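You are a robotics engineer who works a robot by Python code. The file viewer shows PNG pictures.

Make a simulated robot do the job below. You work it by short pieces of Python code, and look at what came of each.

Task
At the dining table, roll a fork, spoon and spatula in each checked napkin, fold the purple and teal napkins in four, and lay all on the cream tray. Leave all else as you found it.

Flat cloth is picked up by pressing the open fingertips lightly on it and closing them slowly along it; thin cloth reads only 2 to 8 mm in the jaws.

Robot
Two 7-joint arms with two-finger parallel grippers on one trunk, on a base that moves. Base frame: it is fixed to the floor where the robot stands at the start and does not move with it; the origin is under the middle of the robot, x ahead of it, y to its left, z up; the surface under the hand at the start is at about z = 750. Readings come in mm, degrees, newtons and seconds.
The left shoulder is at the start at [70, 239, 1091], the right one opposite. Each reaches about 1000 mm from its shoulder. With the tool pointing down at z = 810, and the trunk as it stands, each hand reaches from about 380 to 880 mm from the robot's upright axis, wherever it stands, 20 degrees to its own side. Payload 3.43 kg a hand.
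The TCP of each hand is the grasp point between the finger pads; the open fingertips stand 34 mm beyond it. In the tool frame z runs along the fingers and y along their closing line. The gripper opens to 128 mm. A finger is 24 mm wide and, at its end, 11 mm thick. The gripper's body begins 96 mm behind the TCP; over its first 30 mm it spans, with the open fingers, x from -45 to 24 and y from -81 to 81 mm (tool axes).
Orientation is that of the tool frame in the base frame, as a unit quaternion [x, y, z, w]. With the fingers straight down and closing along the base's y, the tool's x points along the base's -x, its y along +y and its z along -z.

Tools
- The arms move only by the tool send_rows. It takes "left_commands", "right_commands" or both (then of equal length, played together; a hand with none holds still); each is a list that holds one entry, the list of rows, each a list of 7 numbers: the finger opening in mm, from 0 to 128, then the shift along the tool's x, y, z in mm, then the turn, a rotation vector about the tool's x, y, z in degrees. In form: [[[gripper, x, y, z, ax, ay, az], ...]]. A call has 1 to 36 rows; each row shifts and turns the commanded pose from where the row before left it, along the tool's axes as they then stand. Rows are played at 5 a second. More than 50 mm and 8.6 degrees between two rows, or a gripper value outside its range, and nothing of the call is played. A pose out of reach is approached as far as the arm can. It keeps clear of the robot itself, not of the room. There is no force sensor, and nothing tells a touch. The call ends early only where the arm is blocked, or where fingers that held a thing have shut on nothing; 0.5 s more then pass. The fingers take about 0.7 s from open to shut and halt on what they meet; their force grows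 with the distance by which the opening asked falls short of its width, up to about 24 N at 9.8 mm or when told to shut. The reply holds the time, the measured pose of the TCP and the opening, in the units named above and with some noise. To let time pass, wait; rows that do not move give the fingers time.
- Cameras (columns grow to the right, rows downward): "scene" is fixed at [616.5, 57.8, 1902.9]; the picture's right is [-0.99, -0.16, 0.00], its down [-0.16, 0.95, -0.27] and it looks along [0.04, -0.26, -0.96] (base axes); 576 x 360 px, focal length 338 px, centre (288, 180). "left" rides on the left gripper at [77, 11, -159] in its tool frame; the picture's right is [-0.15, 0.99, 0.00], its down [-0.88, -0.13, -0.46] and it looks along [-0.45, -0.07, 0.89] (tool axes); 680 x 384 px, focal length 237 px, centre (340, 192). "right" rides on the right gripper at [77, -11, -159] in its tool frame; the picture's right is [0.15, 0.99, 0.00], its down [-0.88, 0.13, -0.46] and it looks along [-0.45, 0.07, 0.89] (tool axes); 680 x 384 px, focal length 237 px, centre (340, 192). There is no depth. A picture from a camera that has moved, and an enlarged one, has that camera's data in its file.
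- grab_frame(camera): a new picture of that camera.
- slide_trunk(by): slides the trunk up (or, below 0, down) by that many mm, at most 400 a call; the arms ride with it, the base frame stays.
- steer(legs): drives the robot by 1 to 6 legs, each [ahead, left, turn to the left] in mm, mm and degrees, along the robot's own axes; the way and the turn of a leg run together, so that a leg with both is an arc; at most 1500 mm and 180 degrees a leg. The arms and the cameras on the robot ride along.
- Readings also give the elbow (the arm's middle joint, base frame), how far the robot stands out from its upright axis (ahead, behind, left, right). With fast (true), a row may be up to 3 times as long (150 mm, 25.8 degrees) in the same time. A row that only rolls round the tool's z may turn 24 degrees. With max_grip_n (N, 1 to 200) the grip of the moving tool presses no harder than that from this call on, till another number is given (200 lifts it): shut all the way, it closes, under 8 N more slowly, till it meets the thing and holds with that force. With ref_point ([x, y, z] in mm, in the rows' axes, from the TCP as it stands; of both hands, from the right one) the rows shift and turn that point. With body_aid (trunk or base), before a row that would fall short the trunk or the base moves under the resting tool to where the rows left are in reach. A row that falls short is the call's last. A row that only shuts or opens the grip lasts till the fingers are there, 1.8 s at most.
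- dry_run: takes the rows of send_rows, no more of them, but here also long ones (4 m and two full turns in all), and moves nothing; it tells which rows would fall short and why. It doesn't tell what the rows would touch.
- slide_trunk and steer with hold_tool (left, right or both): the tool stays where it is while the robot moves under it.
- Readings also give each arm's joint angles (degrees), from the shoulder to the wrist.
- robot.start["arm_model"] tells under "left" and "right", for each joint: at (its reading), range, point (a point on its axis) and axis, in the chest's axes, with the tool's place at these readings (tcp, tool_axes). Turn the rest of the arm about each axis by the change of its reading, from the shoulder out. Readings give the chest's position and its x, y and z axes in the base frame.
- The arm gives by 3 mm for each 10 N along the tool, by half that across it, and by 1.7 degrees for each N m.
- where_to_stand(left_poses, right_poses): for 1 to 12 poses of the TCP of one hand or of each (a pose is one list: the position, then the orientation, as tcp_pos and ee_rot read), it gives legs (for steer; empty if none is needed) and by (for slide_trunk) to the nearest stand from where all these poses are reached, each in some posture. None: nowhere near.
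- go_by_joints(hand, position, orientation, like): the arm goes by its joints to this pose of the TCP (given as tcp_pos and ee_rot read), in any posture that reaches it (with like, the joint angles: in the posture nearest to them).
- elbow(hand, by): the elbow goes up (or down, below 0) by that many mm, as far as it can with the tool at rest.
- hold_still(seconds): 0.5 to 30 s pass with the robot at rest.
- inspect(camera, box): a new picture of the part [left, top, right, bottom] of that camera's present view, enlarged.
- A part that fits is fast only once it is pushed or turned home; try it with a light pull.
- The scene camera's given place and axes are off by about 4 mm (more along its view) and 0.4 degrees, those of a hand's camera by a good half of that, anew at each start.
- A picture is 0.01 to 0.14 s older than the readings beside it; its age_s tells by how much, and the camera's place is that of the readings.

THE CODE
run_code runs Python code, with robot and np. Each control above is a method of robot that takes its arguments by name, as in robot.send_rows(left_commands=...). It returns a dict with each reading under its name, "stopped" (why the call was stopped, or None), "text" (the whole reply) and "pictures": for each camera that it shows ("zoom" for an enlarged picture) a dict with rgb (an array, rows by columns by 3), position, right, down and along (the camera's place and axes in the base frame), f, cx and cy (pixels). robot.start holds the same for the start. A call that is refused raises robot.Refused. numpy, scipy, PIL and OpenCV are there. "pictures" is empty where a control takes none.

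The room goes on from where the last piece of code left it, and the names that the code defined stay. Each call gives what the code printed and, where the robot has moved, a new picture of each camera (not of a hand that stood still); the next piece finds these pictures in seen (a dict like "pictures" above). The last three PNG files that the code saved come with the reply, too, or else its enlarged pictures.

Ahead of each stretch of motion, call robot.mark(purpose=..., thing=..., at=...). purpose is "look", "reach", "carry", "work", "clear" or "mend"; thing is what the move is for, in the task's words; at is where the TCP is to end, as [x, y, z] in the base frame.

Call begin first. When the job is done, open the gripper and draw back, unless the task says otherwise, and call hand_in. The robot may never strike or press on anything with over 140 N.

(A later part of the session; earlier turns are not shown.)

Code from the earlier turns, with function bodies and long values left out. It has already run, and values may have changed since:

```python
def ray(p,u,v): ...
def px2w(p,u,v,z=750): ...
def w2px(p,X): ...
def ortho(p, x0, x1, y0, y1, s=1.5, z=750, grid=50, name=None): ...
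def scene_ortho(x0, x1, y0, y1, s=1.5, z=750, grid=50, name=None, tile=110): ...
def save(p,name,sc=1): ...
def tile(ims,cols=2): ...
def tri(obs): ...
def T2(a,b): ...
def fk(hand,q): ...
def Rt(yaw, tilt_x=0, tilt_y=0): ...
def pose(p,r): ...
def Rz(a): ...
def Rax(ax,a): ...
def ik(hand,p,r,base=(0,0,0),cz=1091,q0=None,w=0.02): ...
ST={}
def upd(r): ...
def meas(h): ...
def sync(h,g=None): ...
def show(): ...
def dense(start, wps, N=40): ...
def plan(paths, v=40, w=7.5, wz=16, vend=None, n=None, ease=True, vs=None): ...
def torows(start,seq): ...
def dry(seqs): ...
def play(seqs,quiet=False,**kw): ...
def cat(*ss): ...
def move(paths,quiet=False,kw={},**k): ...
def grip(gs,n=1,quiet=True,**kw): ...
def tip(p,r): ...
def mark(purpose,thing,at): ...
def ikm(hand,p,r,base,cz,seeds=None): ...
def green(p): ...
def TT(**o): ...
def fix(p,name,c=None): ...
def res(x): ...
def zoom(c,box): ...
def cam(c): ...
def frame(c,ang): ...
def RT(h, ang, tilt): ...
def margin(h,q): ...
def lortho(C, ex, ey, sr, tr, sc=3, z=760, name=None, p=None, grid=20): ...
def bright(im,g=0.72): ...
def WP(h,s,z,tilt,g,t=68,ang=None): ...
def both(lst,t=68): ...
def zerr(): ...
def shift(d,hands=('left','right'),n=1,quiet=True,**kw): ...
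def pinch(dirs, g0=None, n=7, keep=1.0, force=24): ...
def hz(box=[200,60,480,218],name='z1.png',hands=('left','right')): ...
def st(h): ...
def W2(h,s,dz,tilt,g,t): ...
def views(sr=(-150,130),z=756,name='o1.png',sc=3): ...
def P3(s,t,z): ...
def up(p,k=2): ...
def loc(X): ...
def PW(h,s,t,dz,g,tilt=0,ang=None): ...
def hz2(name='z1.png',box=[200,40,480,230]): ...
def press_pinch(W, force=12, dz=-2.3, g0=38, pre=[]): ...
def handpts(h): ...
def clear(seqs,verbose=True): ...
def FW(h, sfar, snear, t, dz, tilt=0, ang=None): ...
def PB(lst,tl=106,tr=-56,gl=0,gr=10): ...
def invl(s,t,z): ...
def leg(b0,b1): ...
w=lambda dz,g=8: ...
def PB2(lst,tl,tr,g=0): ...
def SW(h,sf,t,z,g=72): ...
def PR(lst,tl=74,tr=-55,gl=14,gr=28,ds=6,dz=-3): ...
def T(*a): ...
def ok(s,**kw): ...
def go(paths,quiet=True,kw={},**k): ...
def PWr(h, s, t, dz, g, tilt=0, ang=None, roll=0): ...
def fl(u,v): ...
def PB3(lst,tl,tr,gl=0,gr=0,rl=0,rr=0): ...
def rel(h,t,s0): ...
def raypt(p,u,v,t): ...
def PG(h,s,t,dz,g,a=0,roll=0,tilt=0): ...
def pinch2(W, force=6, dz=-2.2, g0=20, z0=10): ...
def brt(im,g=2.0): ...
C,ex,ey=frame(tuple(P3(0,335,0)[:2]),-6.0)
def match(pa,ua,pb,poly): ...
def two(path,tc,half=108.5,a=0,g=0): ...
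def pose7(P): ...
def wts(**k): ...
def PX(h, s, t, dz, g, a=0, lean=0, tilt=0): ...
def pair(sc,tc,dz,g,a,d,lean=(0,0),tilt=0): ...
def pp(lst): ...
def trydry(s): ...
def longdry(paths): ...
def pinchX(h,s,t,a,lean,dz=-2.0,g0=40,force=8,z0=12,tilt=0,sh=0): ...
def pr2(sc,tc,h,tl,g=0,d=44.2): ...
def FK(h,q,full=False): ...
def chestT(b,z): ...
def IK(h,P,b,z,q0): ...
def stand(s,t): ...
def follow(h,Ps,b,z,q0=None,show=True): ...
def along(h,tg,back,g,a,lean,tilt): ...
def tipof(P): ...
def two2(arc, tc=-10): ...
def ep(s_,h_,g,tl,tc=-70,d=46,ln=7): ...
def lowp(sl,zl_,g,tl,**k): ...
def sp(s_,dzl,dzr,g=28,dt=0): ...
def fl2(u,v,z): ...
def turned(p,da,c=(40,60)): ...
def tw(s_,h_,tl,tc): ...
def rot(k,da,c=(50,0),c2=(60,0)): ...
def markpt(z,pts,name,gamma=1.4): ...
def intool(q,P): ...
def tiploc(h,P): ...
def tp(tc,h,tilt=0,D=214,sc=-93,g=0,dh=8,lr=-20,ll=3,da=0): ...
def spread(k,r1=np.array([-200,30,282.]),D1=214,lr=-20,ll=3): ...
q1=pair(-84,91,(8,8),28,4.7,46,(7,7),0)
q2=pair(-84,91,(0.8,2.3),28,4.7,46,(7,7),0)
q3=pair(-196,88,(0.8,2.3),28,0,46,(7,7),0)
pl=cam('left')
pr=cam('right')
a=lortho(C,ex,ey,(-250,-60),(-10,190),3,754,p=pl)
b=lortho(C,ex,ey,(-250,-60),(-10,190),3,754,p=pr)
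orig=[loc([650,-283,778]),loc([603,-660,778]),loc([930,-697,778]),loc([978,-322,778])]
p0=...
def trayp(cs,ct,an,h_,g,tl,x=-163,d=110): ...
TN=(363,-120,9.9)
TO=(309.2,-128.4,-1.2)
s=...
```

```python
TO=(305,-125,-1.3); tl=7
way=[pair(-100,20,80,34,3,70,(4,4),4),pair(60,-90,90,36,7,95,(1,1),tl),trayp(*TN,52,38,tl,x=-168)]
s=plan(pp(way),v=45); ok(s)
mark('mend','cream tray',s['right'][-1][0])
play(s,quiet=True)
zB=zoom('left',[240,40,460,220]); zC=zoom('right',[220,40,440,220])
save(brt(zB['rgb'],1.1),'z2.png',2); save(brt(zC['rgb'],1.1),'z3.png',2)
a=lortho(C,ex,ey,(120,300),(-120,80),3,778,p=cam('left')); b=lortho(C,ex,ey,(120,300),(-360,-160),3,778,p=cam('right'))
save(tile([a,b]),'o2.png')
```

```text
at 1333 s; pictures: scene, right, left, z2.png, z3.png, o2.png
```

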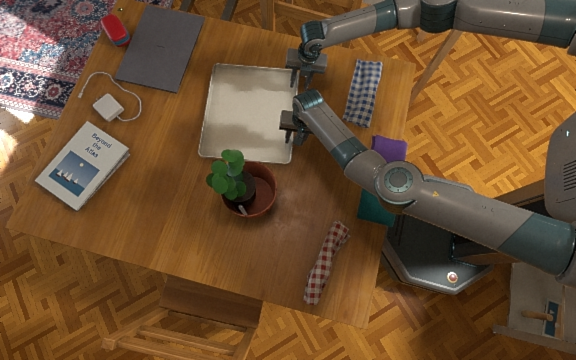

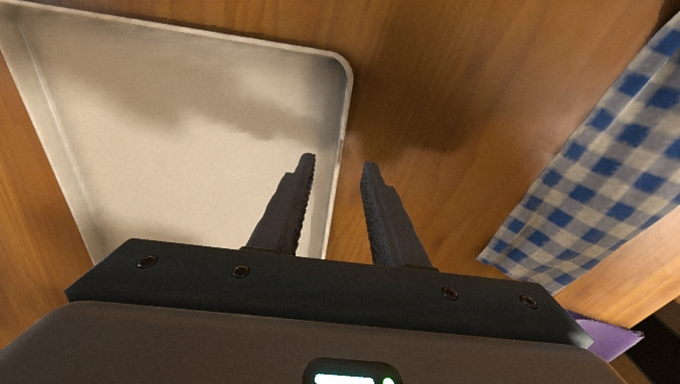

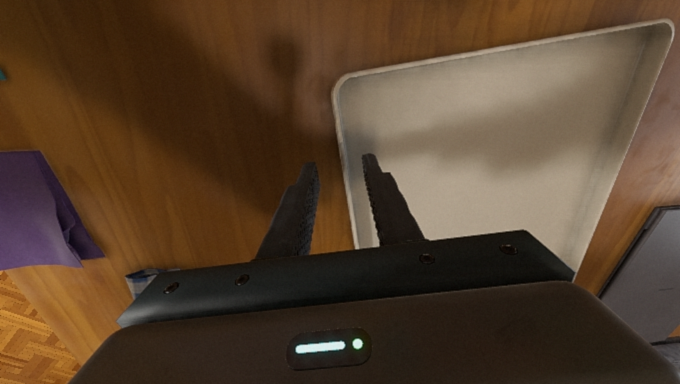

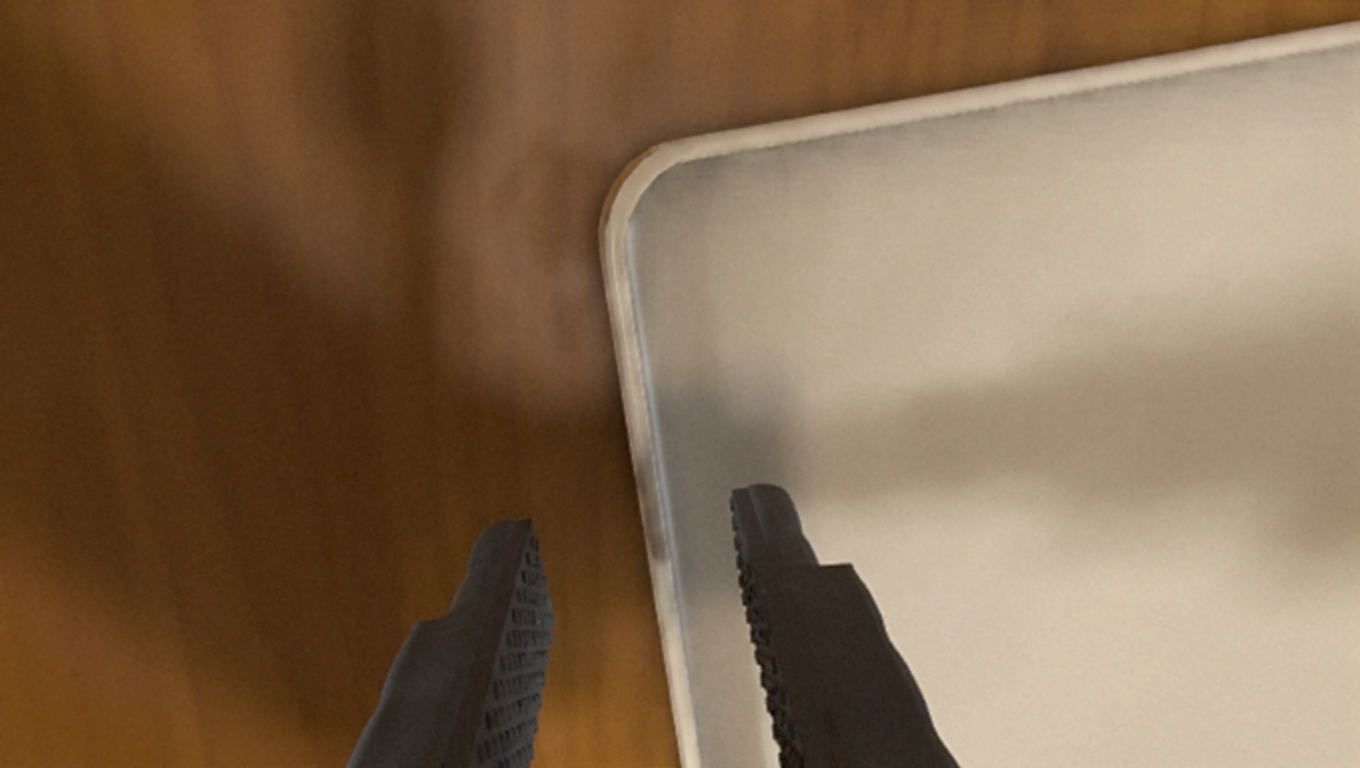

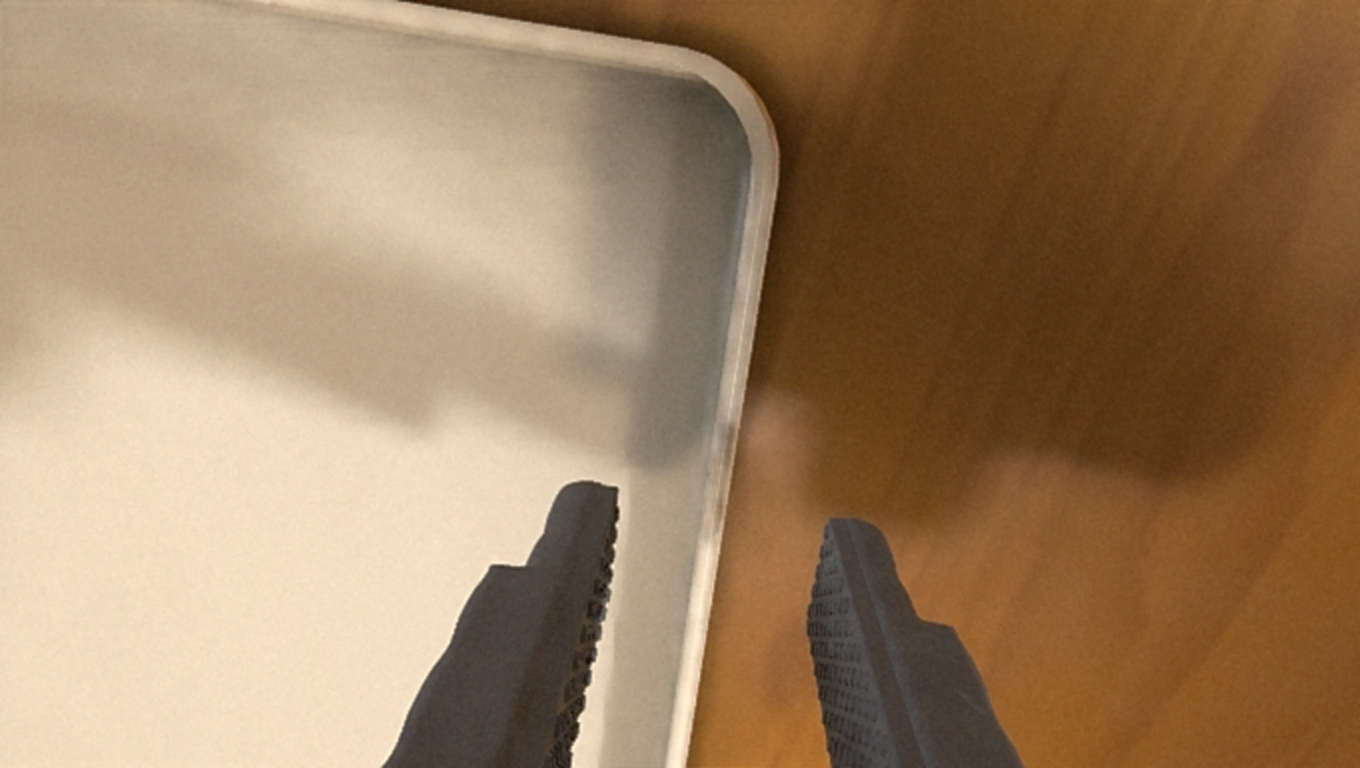

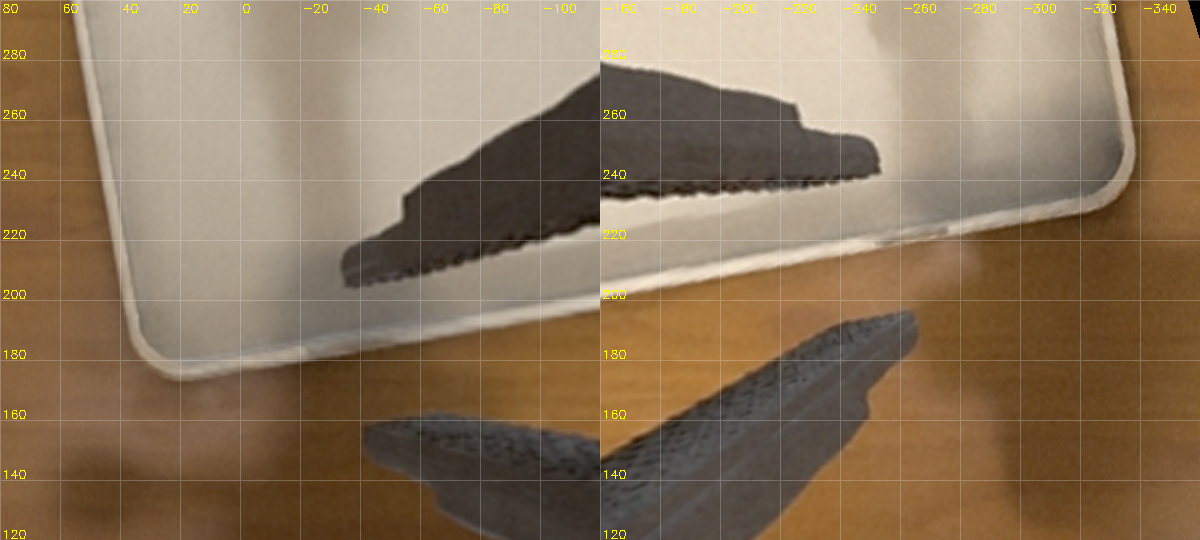

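```python
X=-160.5
s=plan(pp([trayp(*TN,30,30,tl,x=X-2),trayp(*TN,14,22,tl,x=X)]),vs=[16,9]); ok(s)
mark('mend','cream tray',s['right'][-1][0])
play(s,quiet=True,max_grip_n=12); grip({'left':0,'right':0},n=3,max_grip_n=12); print(ST['left_opening'],ST['right_opening'],zerr())
assert 2<ST['left_opening']<14 and 2<ST['right_opening']<14
way=[trayp(*(np.array(TN)+(np.array(TO)-np.array(TN))*k),14,0,tl,x=X) for k in (0.5,1)]
s=plan(pp(way),v=12,w=2); ok(s); mark('mend','cream tray',s['right'][-1][0]); play(s,quiet=True); print(ST['left_opening'],ST['right_opening'],zerr())
lortho(C,ex,ey,(110,560),(-380,110),2,778,name='o1.png')
```

```text
left hand would fall short: row 4 (row 4: the arm is stretched; short by 8.0 mm and 0.0 degrees; the last pose is in reach with the trunk moved by -50.0 mm; with body_aid the robot looks for a place from which the rows are in reach)
Traceback (most recent call last):
  File "code416", line 3, in <module>
    s=plan(pp([trayp(*TN,30,30,tl,x=X-2),trayp(*TN,14,22,tl,x=X)]),vs=[16,9]); ok(s)
                                                                               ~~^^^
  File "code149", line 5, in ok
    if 'short' in t or 'every row is in reach' not in t: print(t); raise RuntimeError('not in reach')
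                                                                   ^^^^^^^^^^^^^^^^^^^^^^^^^^^^^^^^^^
RuntimeError: not in reach
at 1333 s; pictures: scene
```

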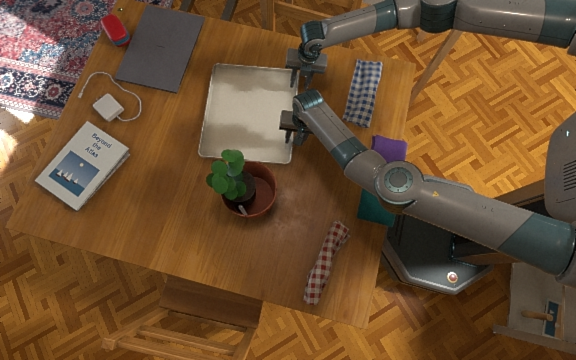

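```python
X=-160; tl=12
s=plan(pp([trayp(*TN,30,30,tl-1,x=X-3),trayp(*TN,14,22,tl,x=X)]),vs=[16,9]); ok(s)
mark('mend','cream tray',s['right'][-1][0])
play(s,quiet=True,max_grip_n=12); grip({'left':0,'right':0},n=3,max_grip_n=12); print(ST['left_opening'],ST['right_opening'],zerr())
assert 2<ST['left_opening']<14 and 2<ST['right_opening']<14
way=[trayp(*(np.array(TN)+(np.array(TO)-np.array(TN))*k),14,0,tl,x=X) for k in (0.5,1)]
s=plan(pp(way),v=12,w=2); ok(s); mark('mend','cream tray',s['right'][-1][0]); play(s,quiet=True); print(ST['left_opening'],ST['right_opening'],zerr())
lortho(C,ex,ey,(110,560),(-380,110),2,778,name='o1.png')
```

```text
5.6 5.9 {'left': (np.float64(766.4), np.float64(1.6)), 'right': (np.float64(760.8), np.float64(-0.7))}
5.6 5.9 {'left': (np.float64(766.3), np.float64(1.5)), 'right': (np.float64(761.3), np.float64(-0.2))}
at 1339 s; pictures: scene, right, left, o1.png
```

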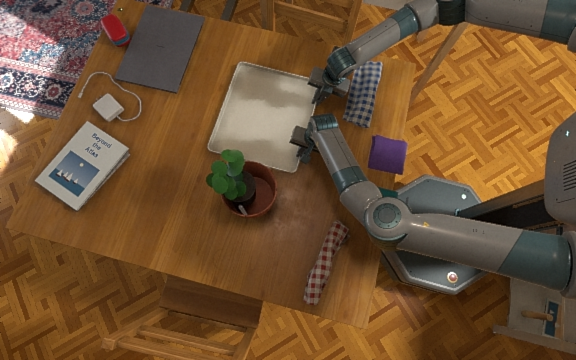

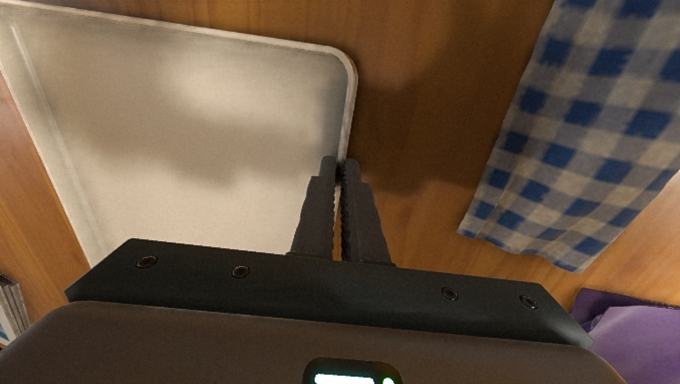

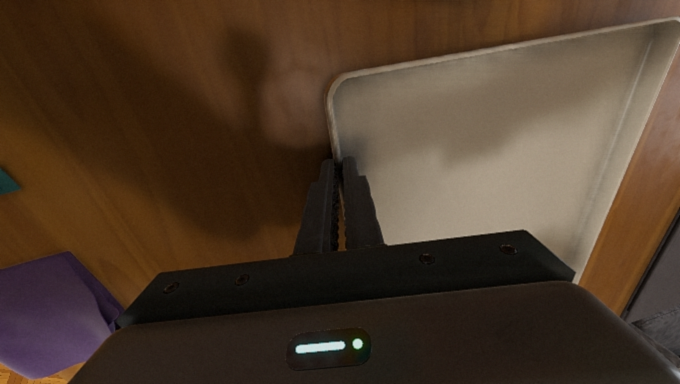

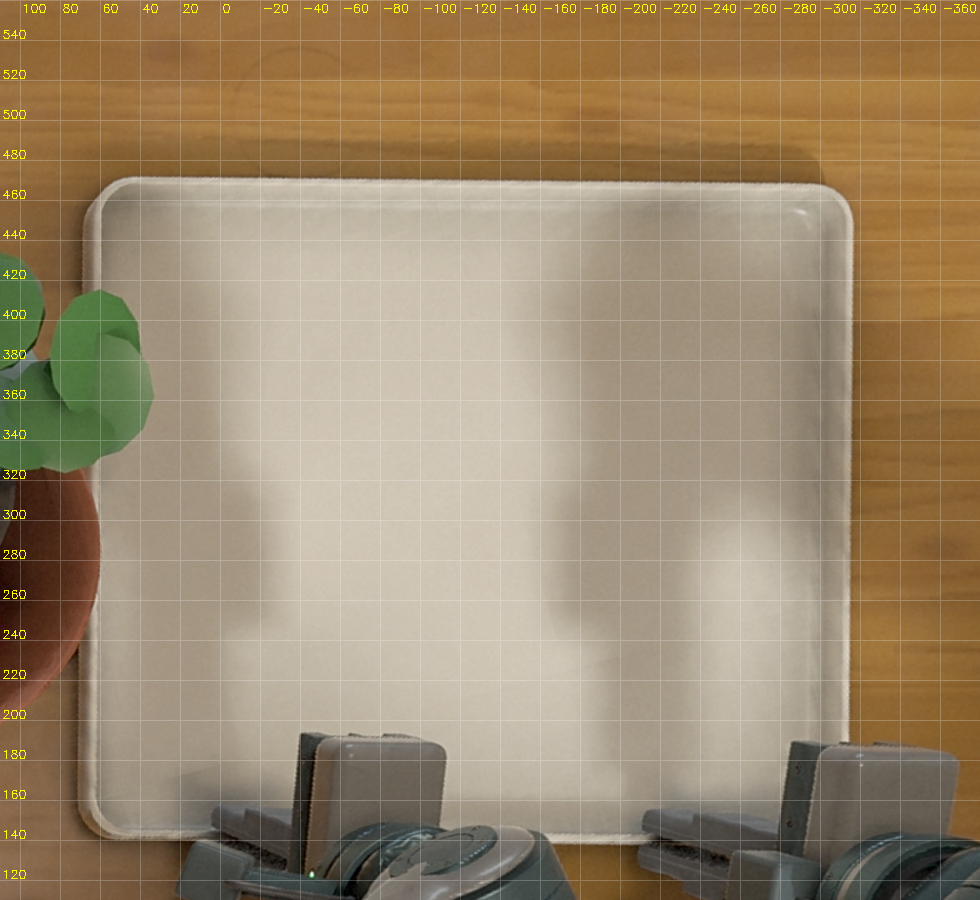

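```python
TC=-100
s1=plan(pp([trayp(*TO,14,24,tl,x=X)]),n=2)
way=[trayp(*TO,48,30,tl,x=X-6),ep(20,85,40,14,tc=-115,d=85,ln=3),ep(-130,88,50,20,tc=-104,d=62,ln=6),ep(-215,58,56,28,tc=TC,d=52),ep(-250,26,60,44,tc=TC),ep(-251,-6,62,52,tc=TC),lowp(-240,-34,68,51,tc=TC)]
s2=plan(pp(way),vs=[20,42,45,38,25,20,16]); s=cat(s1,s2); print(len(s['left'])); ok(s)
mark('clear','cream tray',way[0]['right'][0]); play(s1,quiet=True)
mark('reach','purple napkin',s['right'][-1][0]); play(s2,quiet=True)
zB=zoom('left',[260,90,480,230]); zC=zoom('right',[200,90,420,230]); zS=zoom('scene',[355,125,425,185])
save(brt(zS['rgb'],1.8),'z1.png',2); save(brt(zB['rgb'],1.6),'z2.png',2); save(brt(zC['rgb'],1.6),'z3.png',2)
```

```text
21
at 1346 s; pictures: scene, right, left, z1.png, z2.png, z3.png
```

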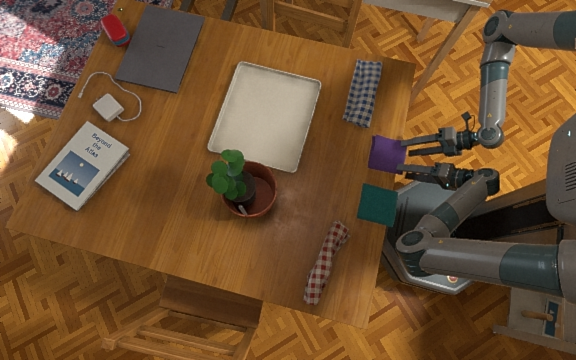

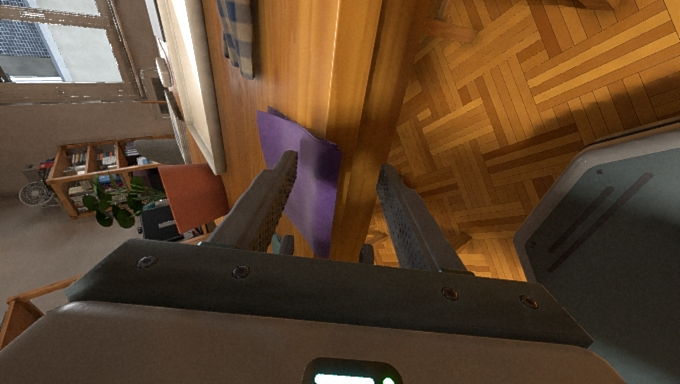

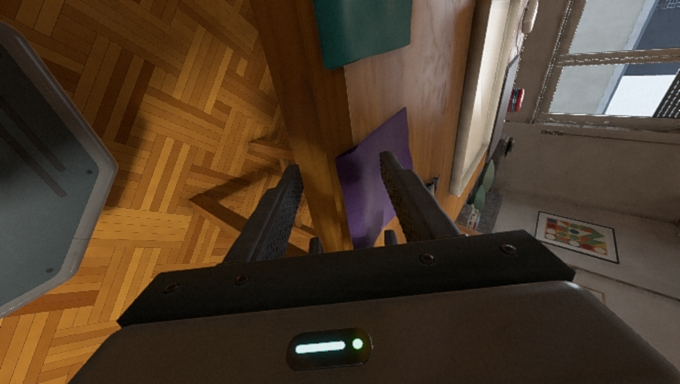

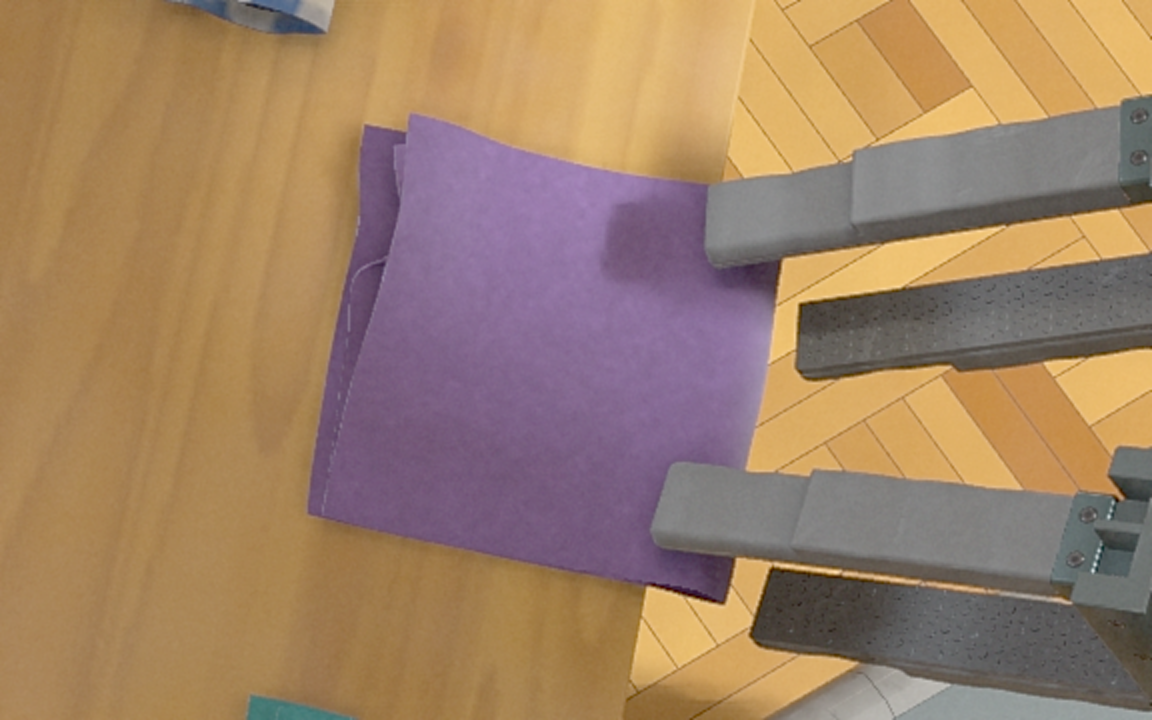

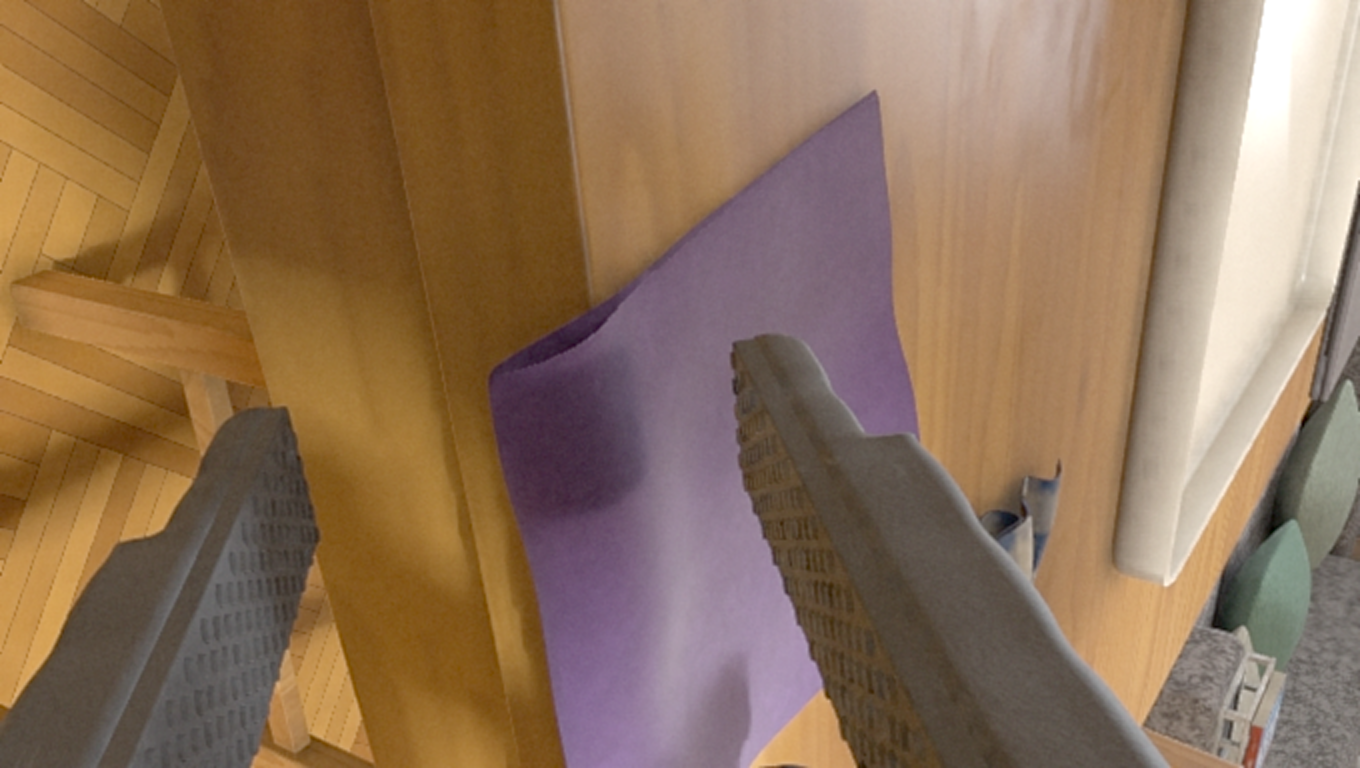

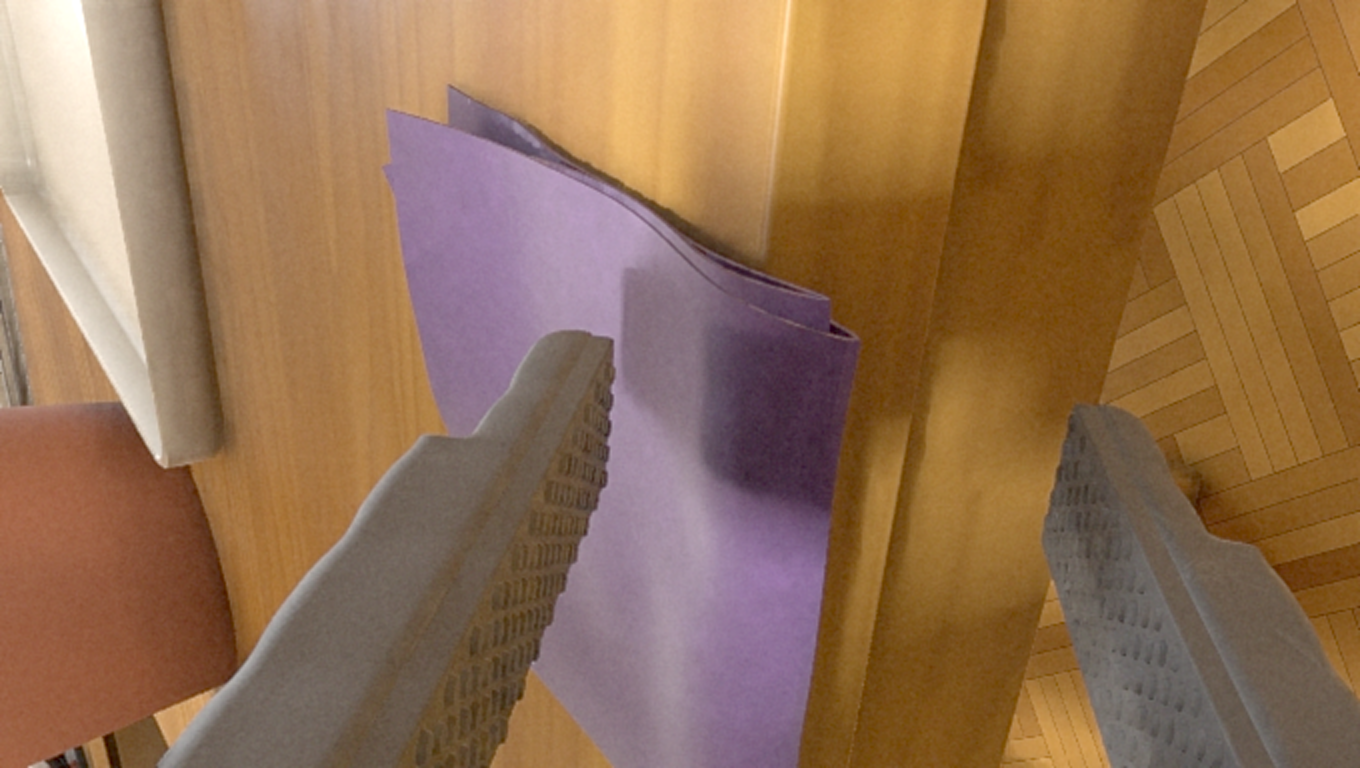

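```python
TC=-99
way=[lowp(-206.5,-34,68,51,tc=TC),lowp(-206.5,-10,52,51,tc=TC),lowp(-206,4,38,51,tc=TC),lowp(-200.5,7,28,51,tc=TC),lowp(-200.5,8,0,51,tc=TC)]
s=plan(pp(way),vs=[12,8,6,4,3]); print(len(s['left'])); ok(s)
mark('reach','purple napkin',s['left'][-1][0])
play(s,quiet=True,max_grip_n=9); 
print(ST['left_opening'],ST['right_opening'])
if ST['left_opening']>7: r=robot.hold_still(seconds=0.8); upd(r)
print(ST['left_opening'],ST['right_opening'],zerr())
zB=zoom('left',[280,100,440,210]); zC=zoom('right',[240,100,400,210]); zS=zoom('scene',[355,125,425,185])
save(brt(zS['rgb'],1.8),'z1.png',2); save(brt(zB['rgb'],1.6),'z2.png',2); save(brt(zC['rgb'],1.6),'z3.png',2)
```

```text
14
26.4 25.7
14.5 13.9 {'left': (np.float64(748.2), np.float64(1.5)), 'right': (np.float64(742.8), np.float64(-0.6))}
at 1350 s; pictures: scene, right, left, z1.png, z2.png, z3.png
```

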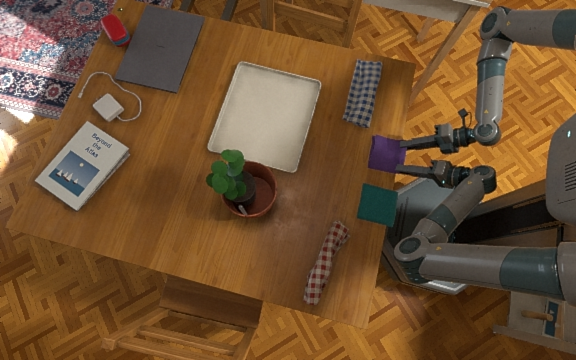

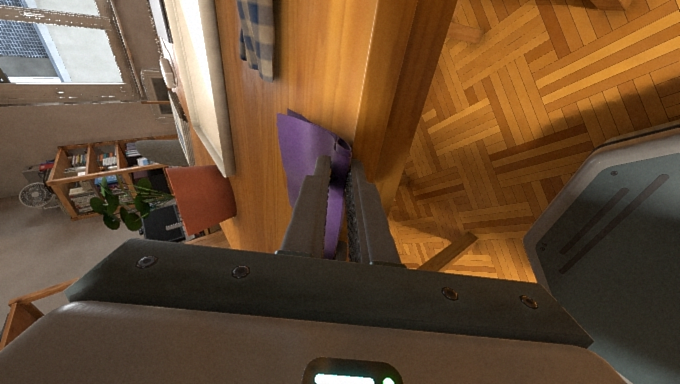

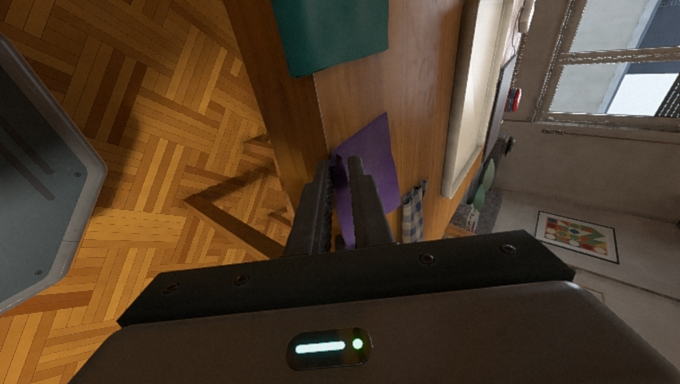

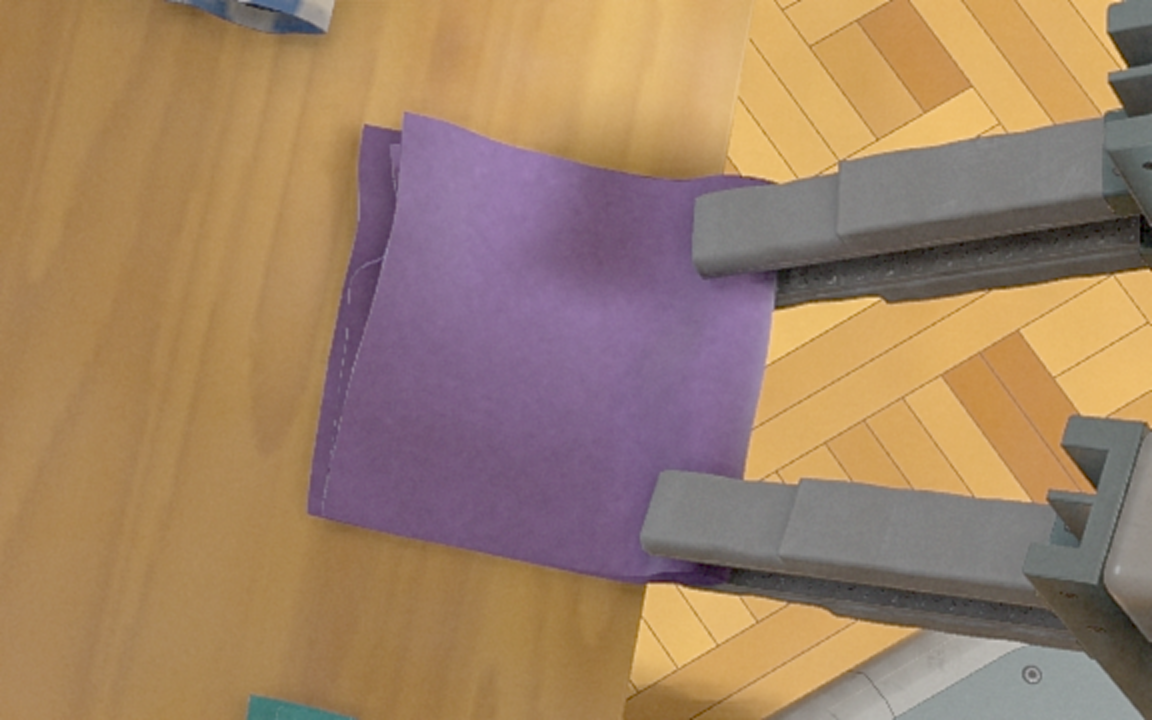

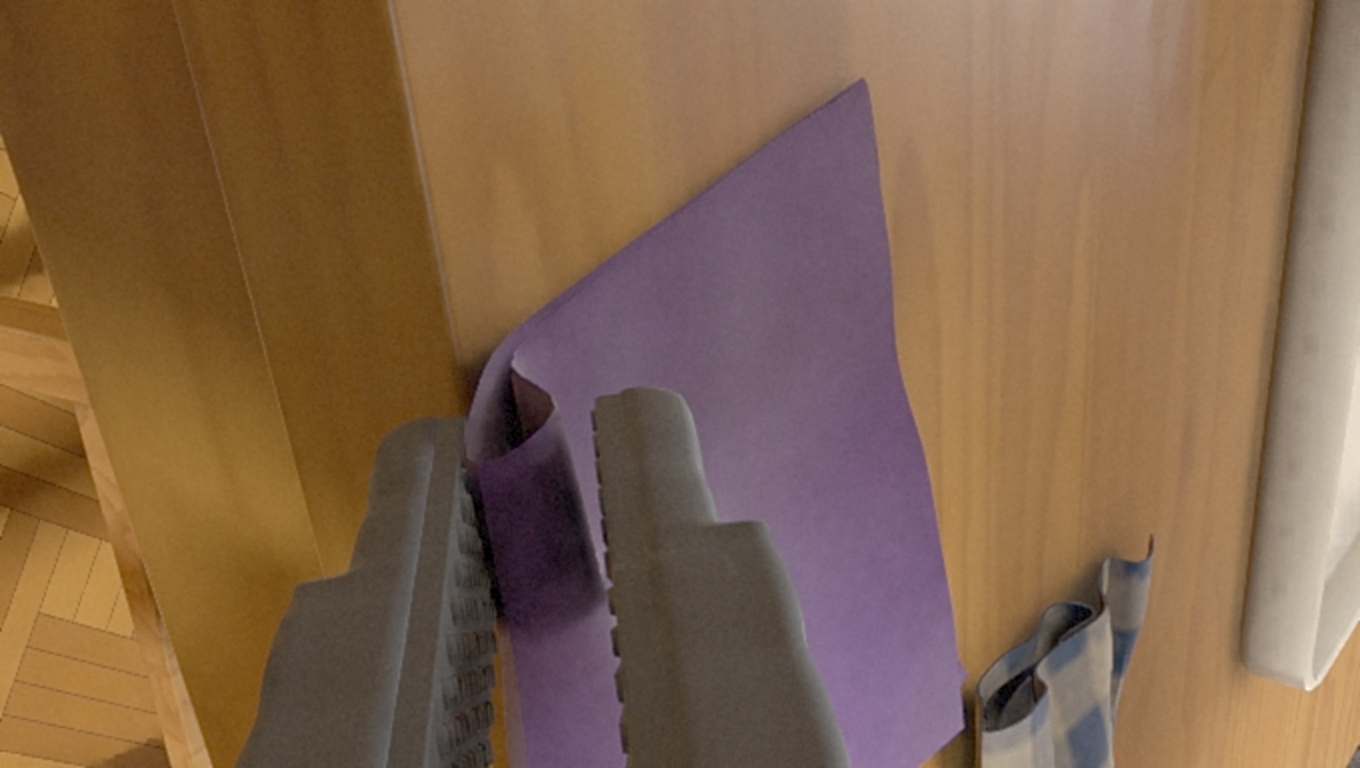

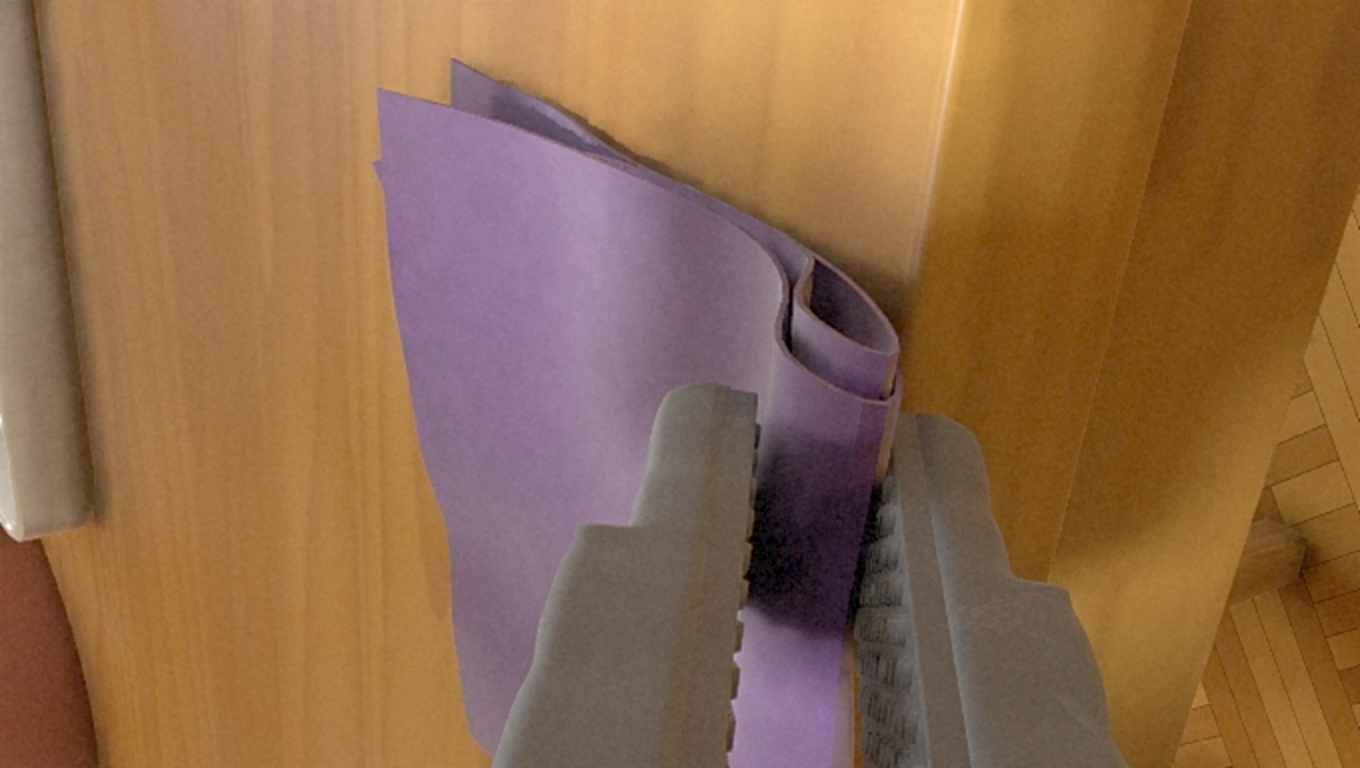

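```python
r=robot.hold_still(seconds=0.7); upd(r); print(ST['left_opening'],ST['right_opening'])
assert 3<ST['left_opening']<7 and 3<ST['right_opening']<7
way=[ep(-192,36,0,47,tc=TC),ep(-165,80,0,40,tc=TC),ep(-125,125,0,33,tc=TC-2),ep(-70,160,0,30,tc=TC-12)]
s=plan(pp(way),vs=[12,17,20,22]); ok(s)
mark('carry','purple napkin',s['left'][-1][0])
play(s,quiet=True); print(ST['left_opening'],ST['right_opening'])
zB=zoom('left',[220,70,440,210]); zC=zoom('right',[240,70,460,210]); zS=zoom('scene',[330,100,420,180])
save(brt(zS['rgb'],1.8),'z1.png',2); save(brt(zB['rgb'],1.6),'z2.png',2); save(brt(zC['rgb'],1.6),'z3.png',2)
```

```text
4.0 4.6
4.3 5.0
at 1354 s; pictures: scene, right, left, z1.png, z2.png, z3.png
```

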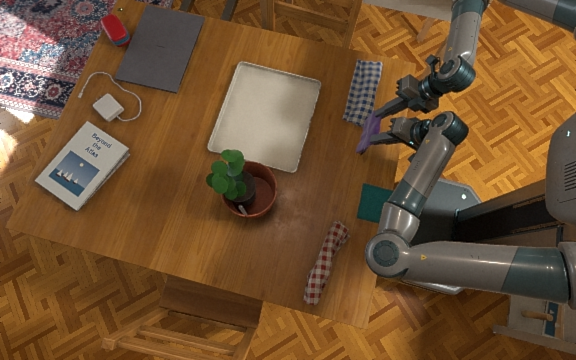

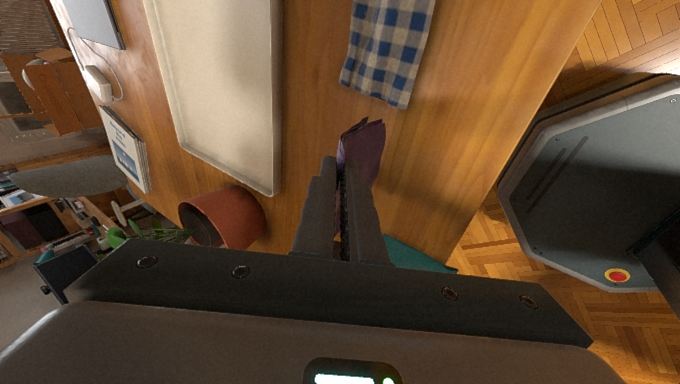

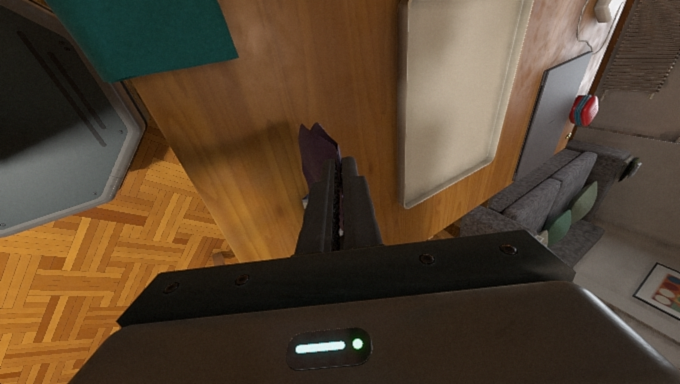

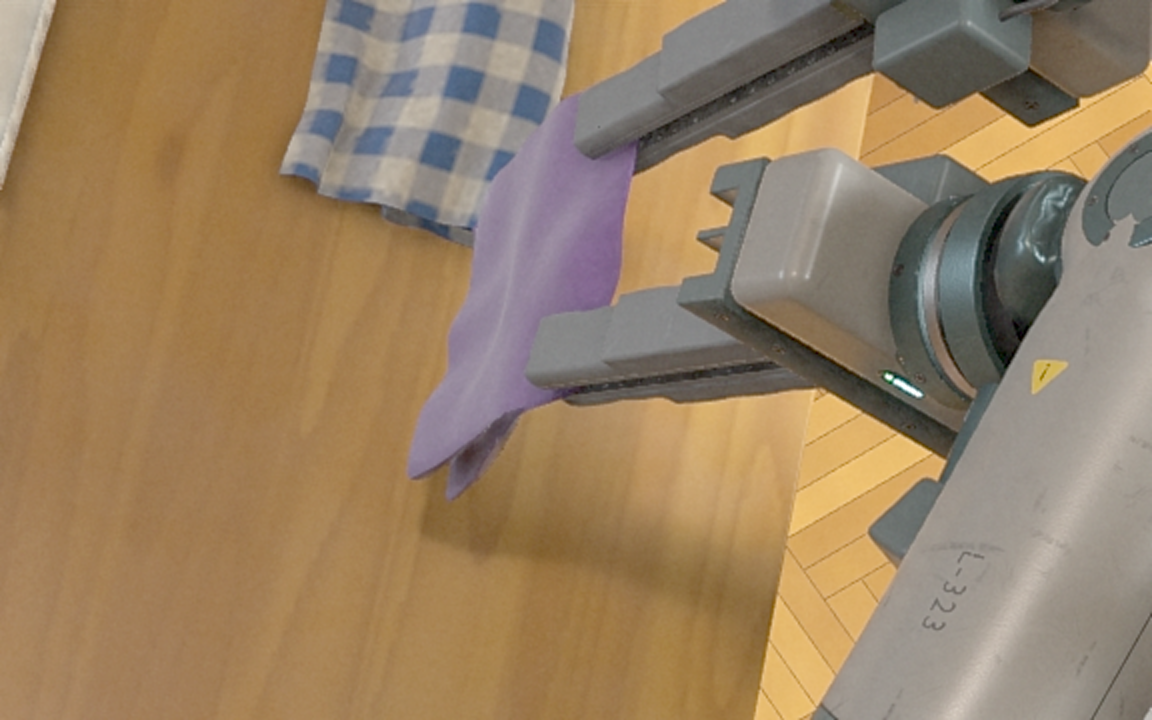

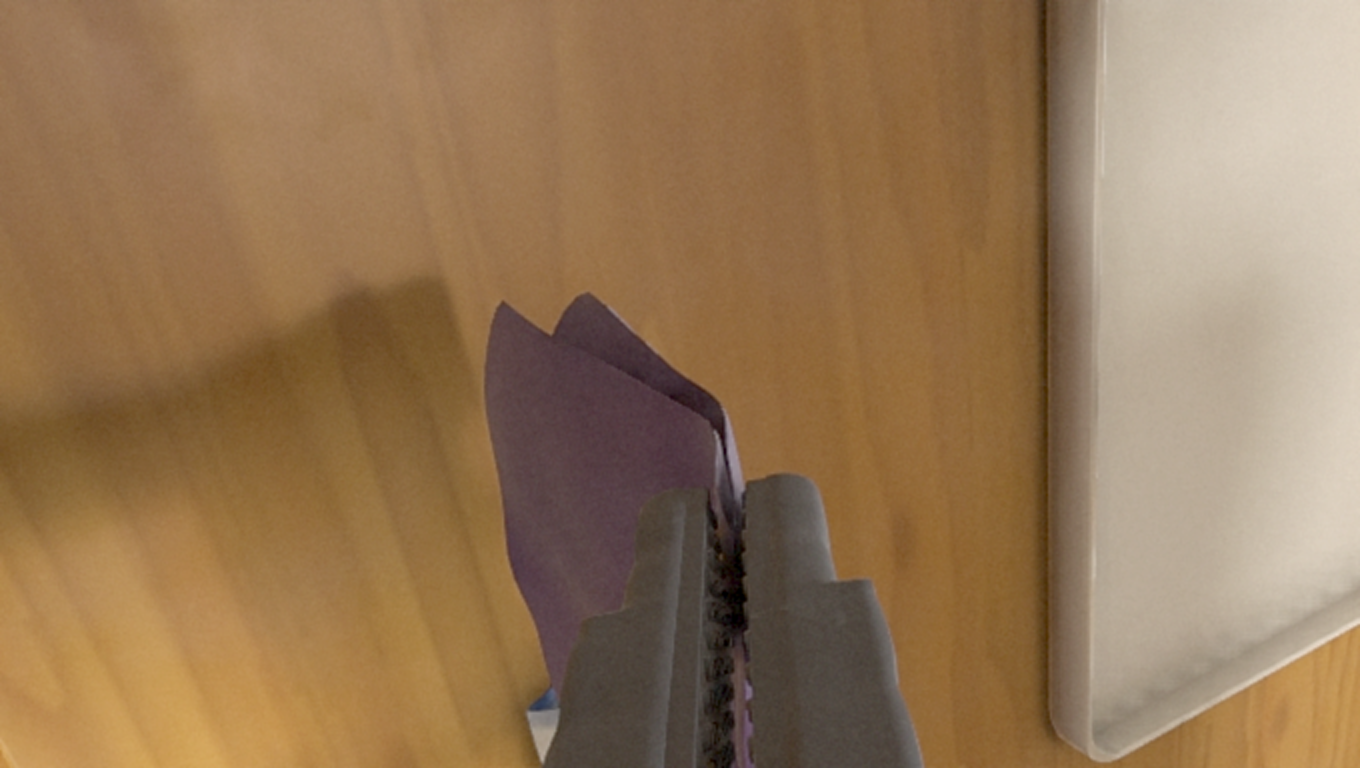

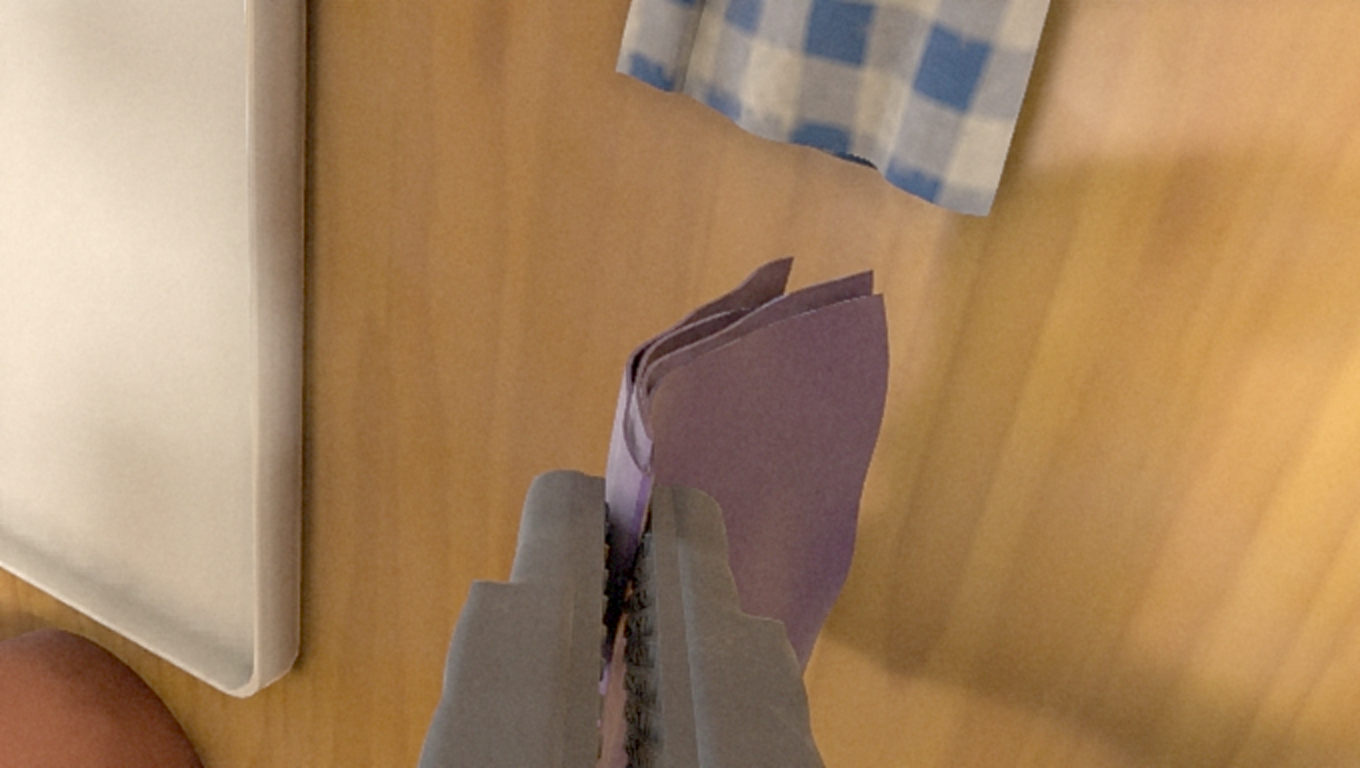

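```python
T((zB,502/2,302/2),(zS,452/2,499/2)); T((zB,586/2,293/2),(zS,411/2,478/2))
TC=-203
carry=[ep(40,172,0,34,tc=-145),ep(170,168,0,39,tc=-190),ep(255,148,0,42,tc=TC),ep(281,122,0,43,tc=TC)]
lay=[ep(272,107,0,43,tc=TC),ep(252,88,0,42,tc=TC),ep(226,62,0,40,tc=TC),ep(202,36,0,36,tc=TC),ep(187,19,0,32,tc=TC)]
s=plan(pp(carry+lay),vs=[30,35,28,18,14,14,14,14,12]); print(len(s['left'])); d=dry(s); clear(s)
```

```text
[-61.8 -51.1  53.4] [0.2 0.2]
[-44.1 -53.1  58.9] [0.3 0.3]
24
DRY: every row is in reach
{'left': {'pot': 169, 'leaves': 152, 'body_z': 83}, 'right': {'pot': 319, 'leaves': 323, 'body_z': 79}}
at 1355 s; pictures: scene
```

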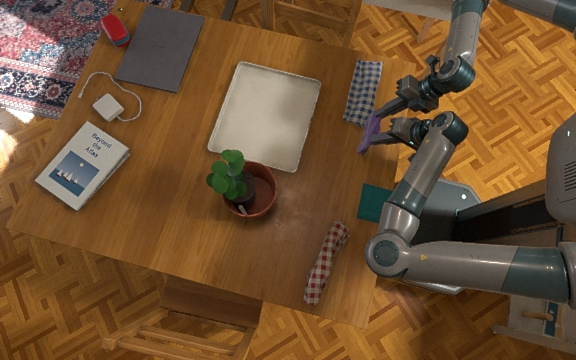

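```python
carry=[ep(40,172,0,34,tc=-145),ep(175,168,0,40,tc=-190),ep(268,148,0,44,tc=TC),ep(295,121,0,45,tc=TC)]
lay=[ep(286,105,0,45,tc=TC),ep(262,85,0,43,tc=TC),ep(232,59,0,40,tc=TC),ep(205,35,0,36,tc=TC),ep(187,19,0,32,tc=TC)]
s=plan(pp(carry+lay),vs=[30,35,28,16,12,14,14,14,12]); print(len(s['left'])); ok(s)
mark('carry','purple napkin',s['left'][-1][0])
play(s,quiet=True); print(ST['left_opening'],ST['right_opening'],zerr())
zB=zoom('left',[260,80,480,220]); zC=zoom('right',[200,80,420,220]); zS=zoom('scene',[255,65,335,135])
save(brt(zS['rgb'],1.8),'z1.png',2); save(brt(zB['rgb'],1.6),'z2.png',2); save(brt(zC['rgb'],1.6),'z3.png',2)
```

```text
26
4.3 5.0 {'left': (np.float64(766.7), np.float64(1.6)), 'right': (np.float64(761.5), np.float64(-0.3))}
at 1361 s; pictures: scene, right, left, z1.png, z2.png, z3.png
```

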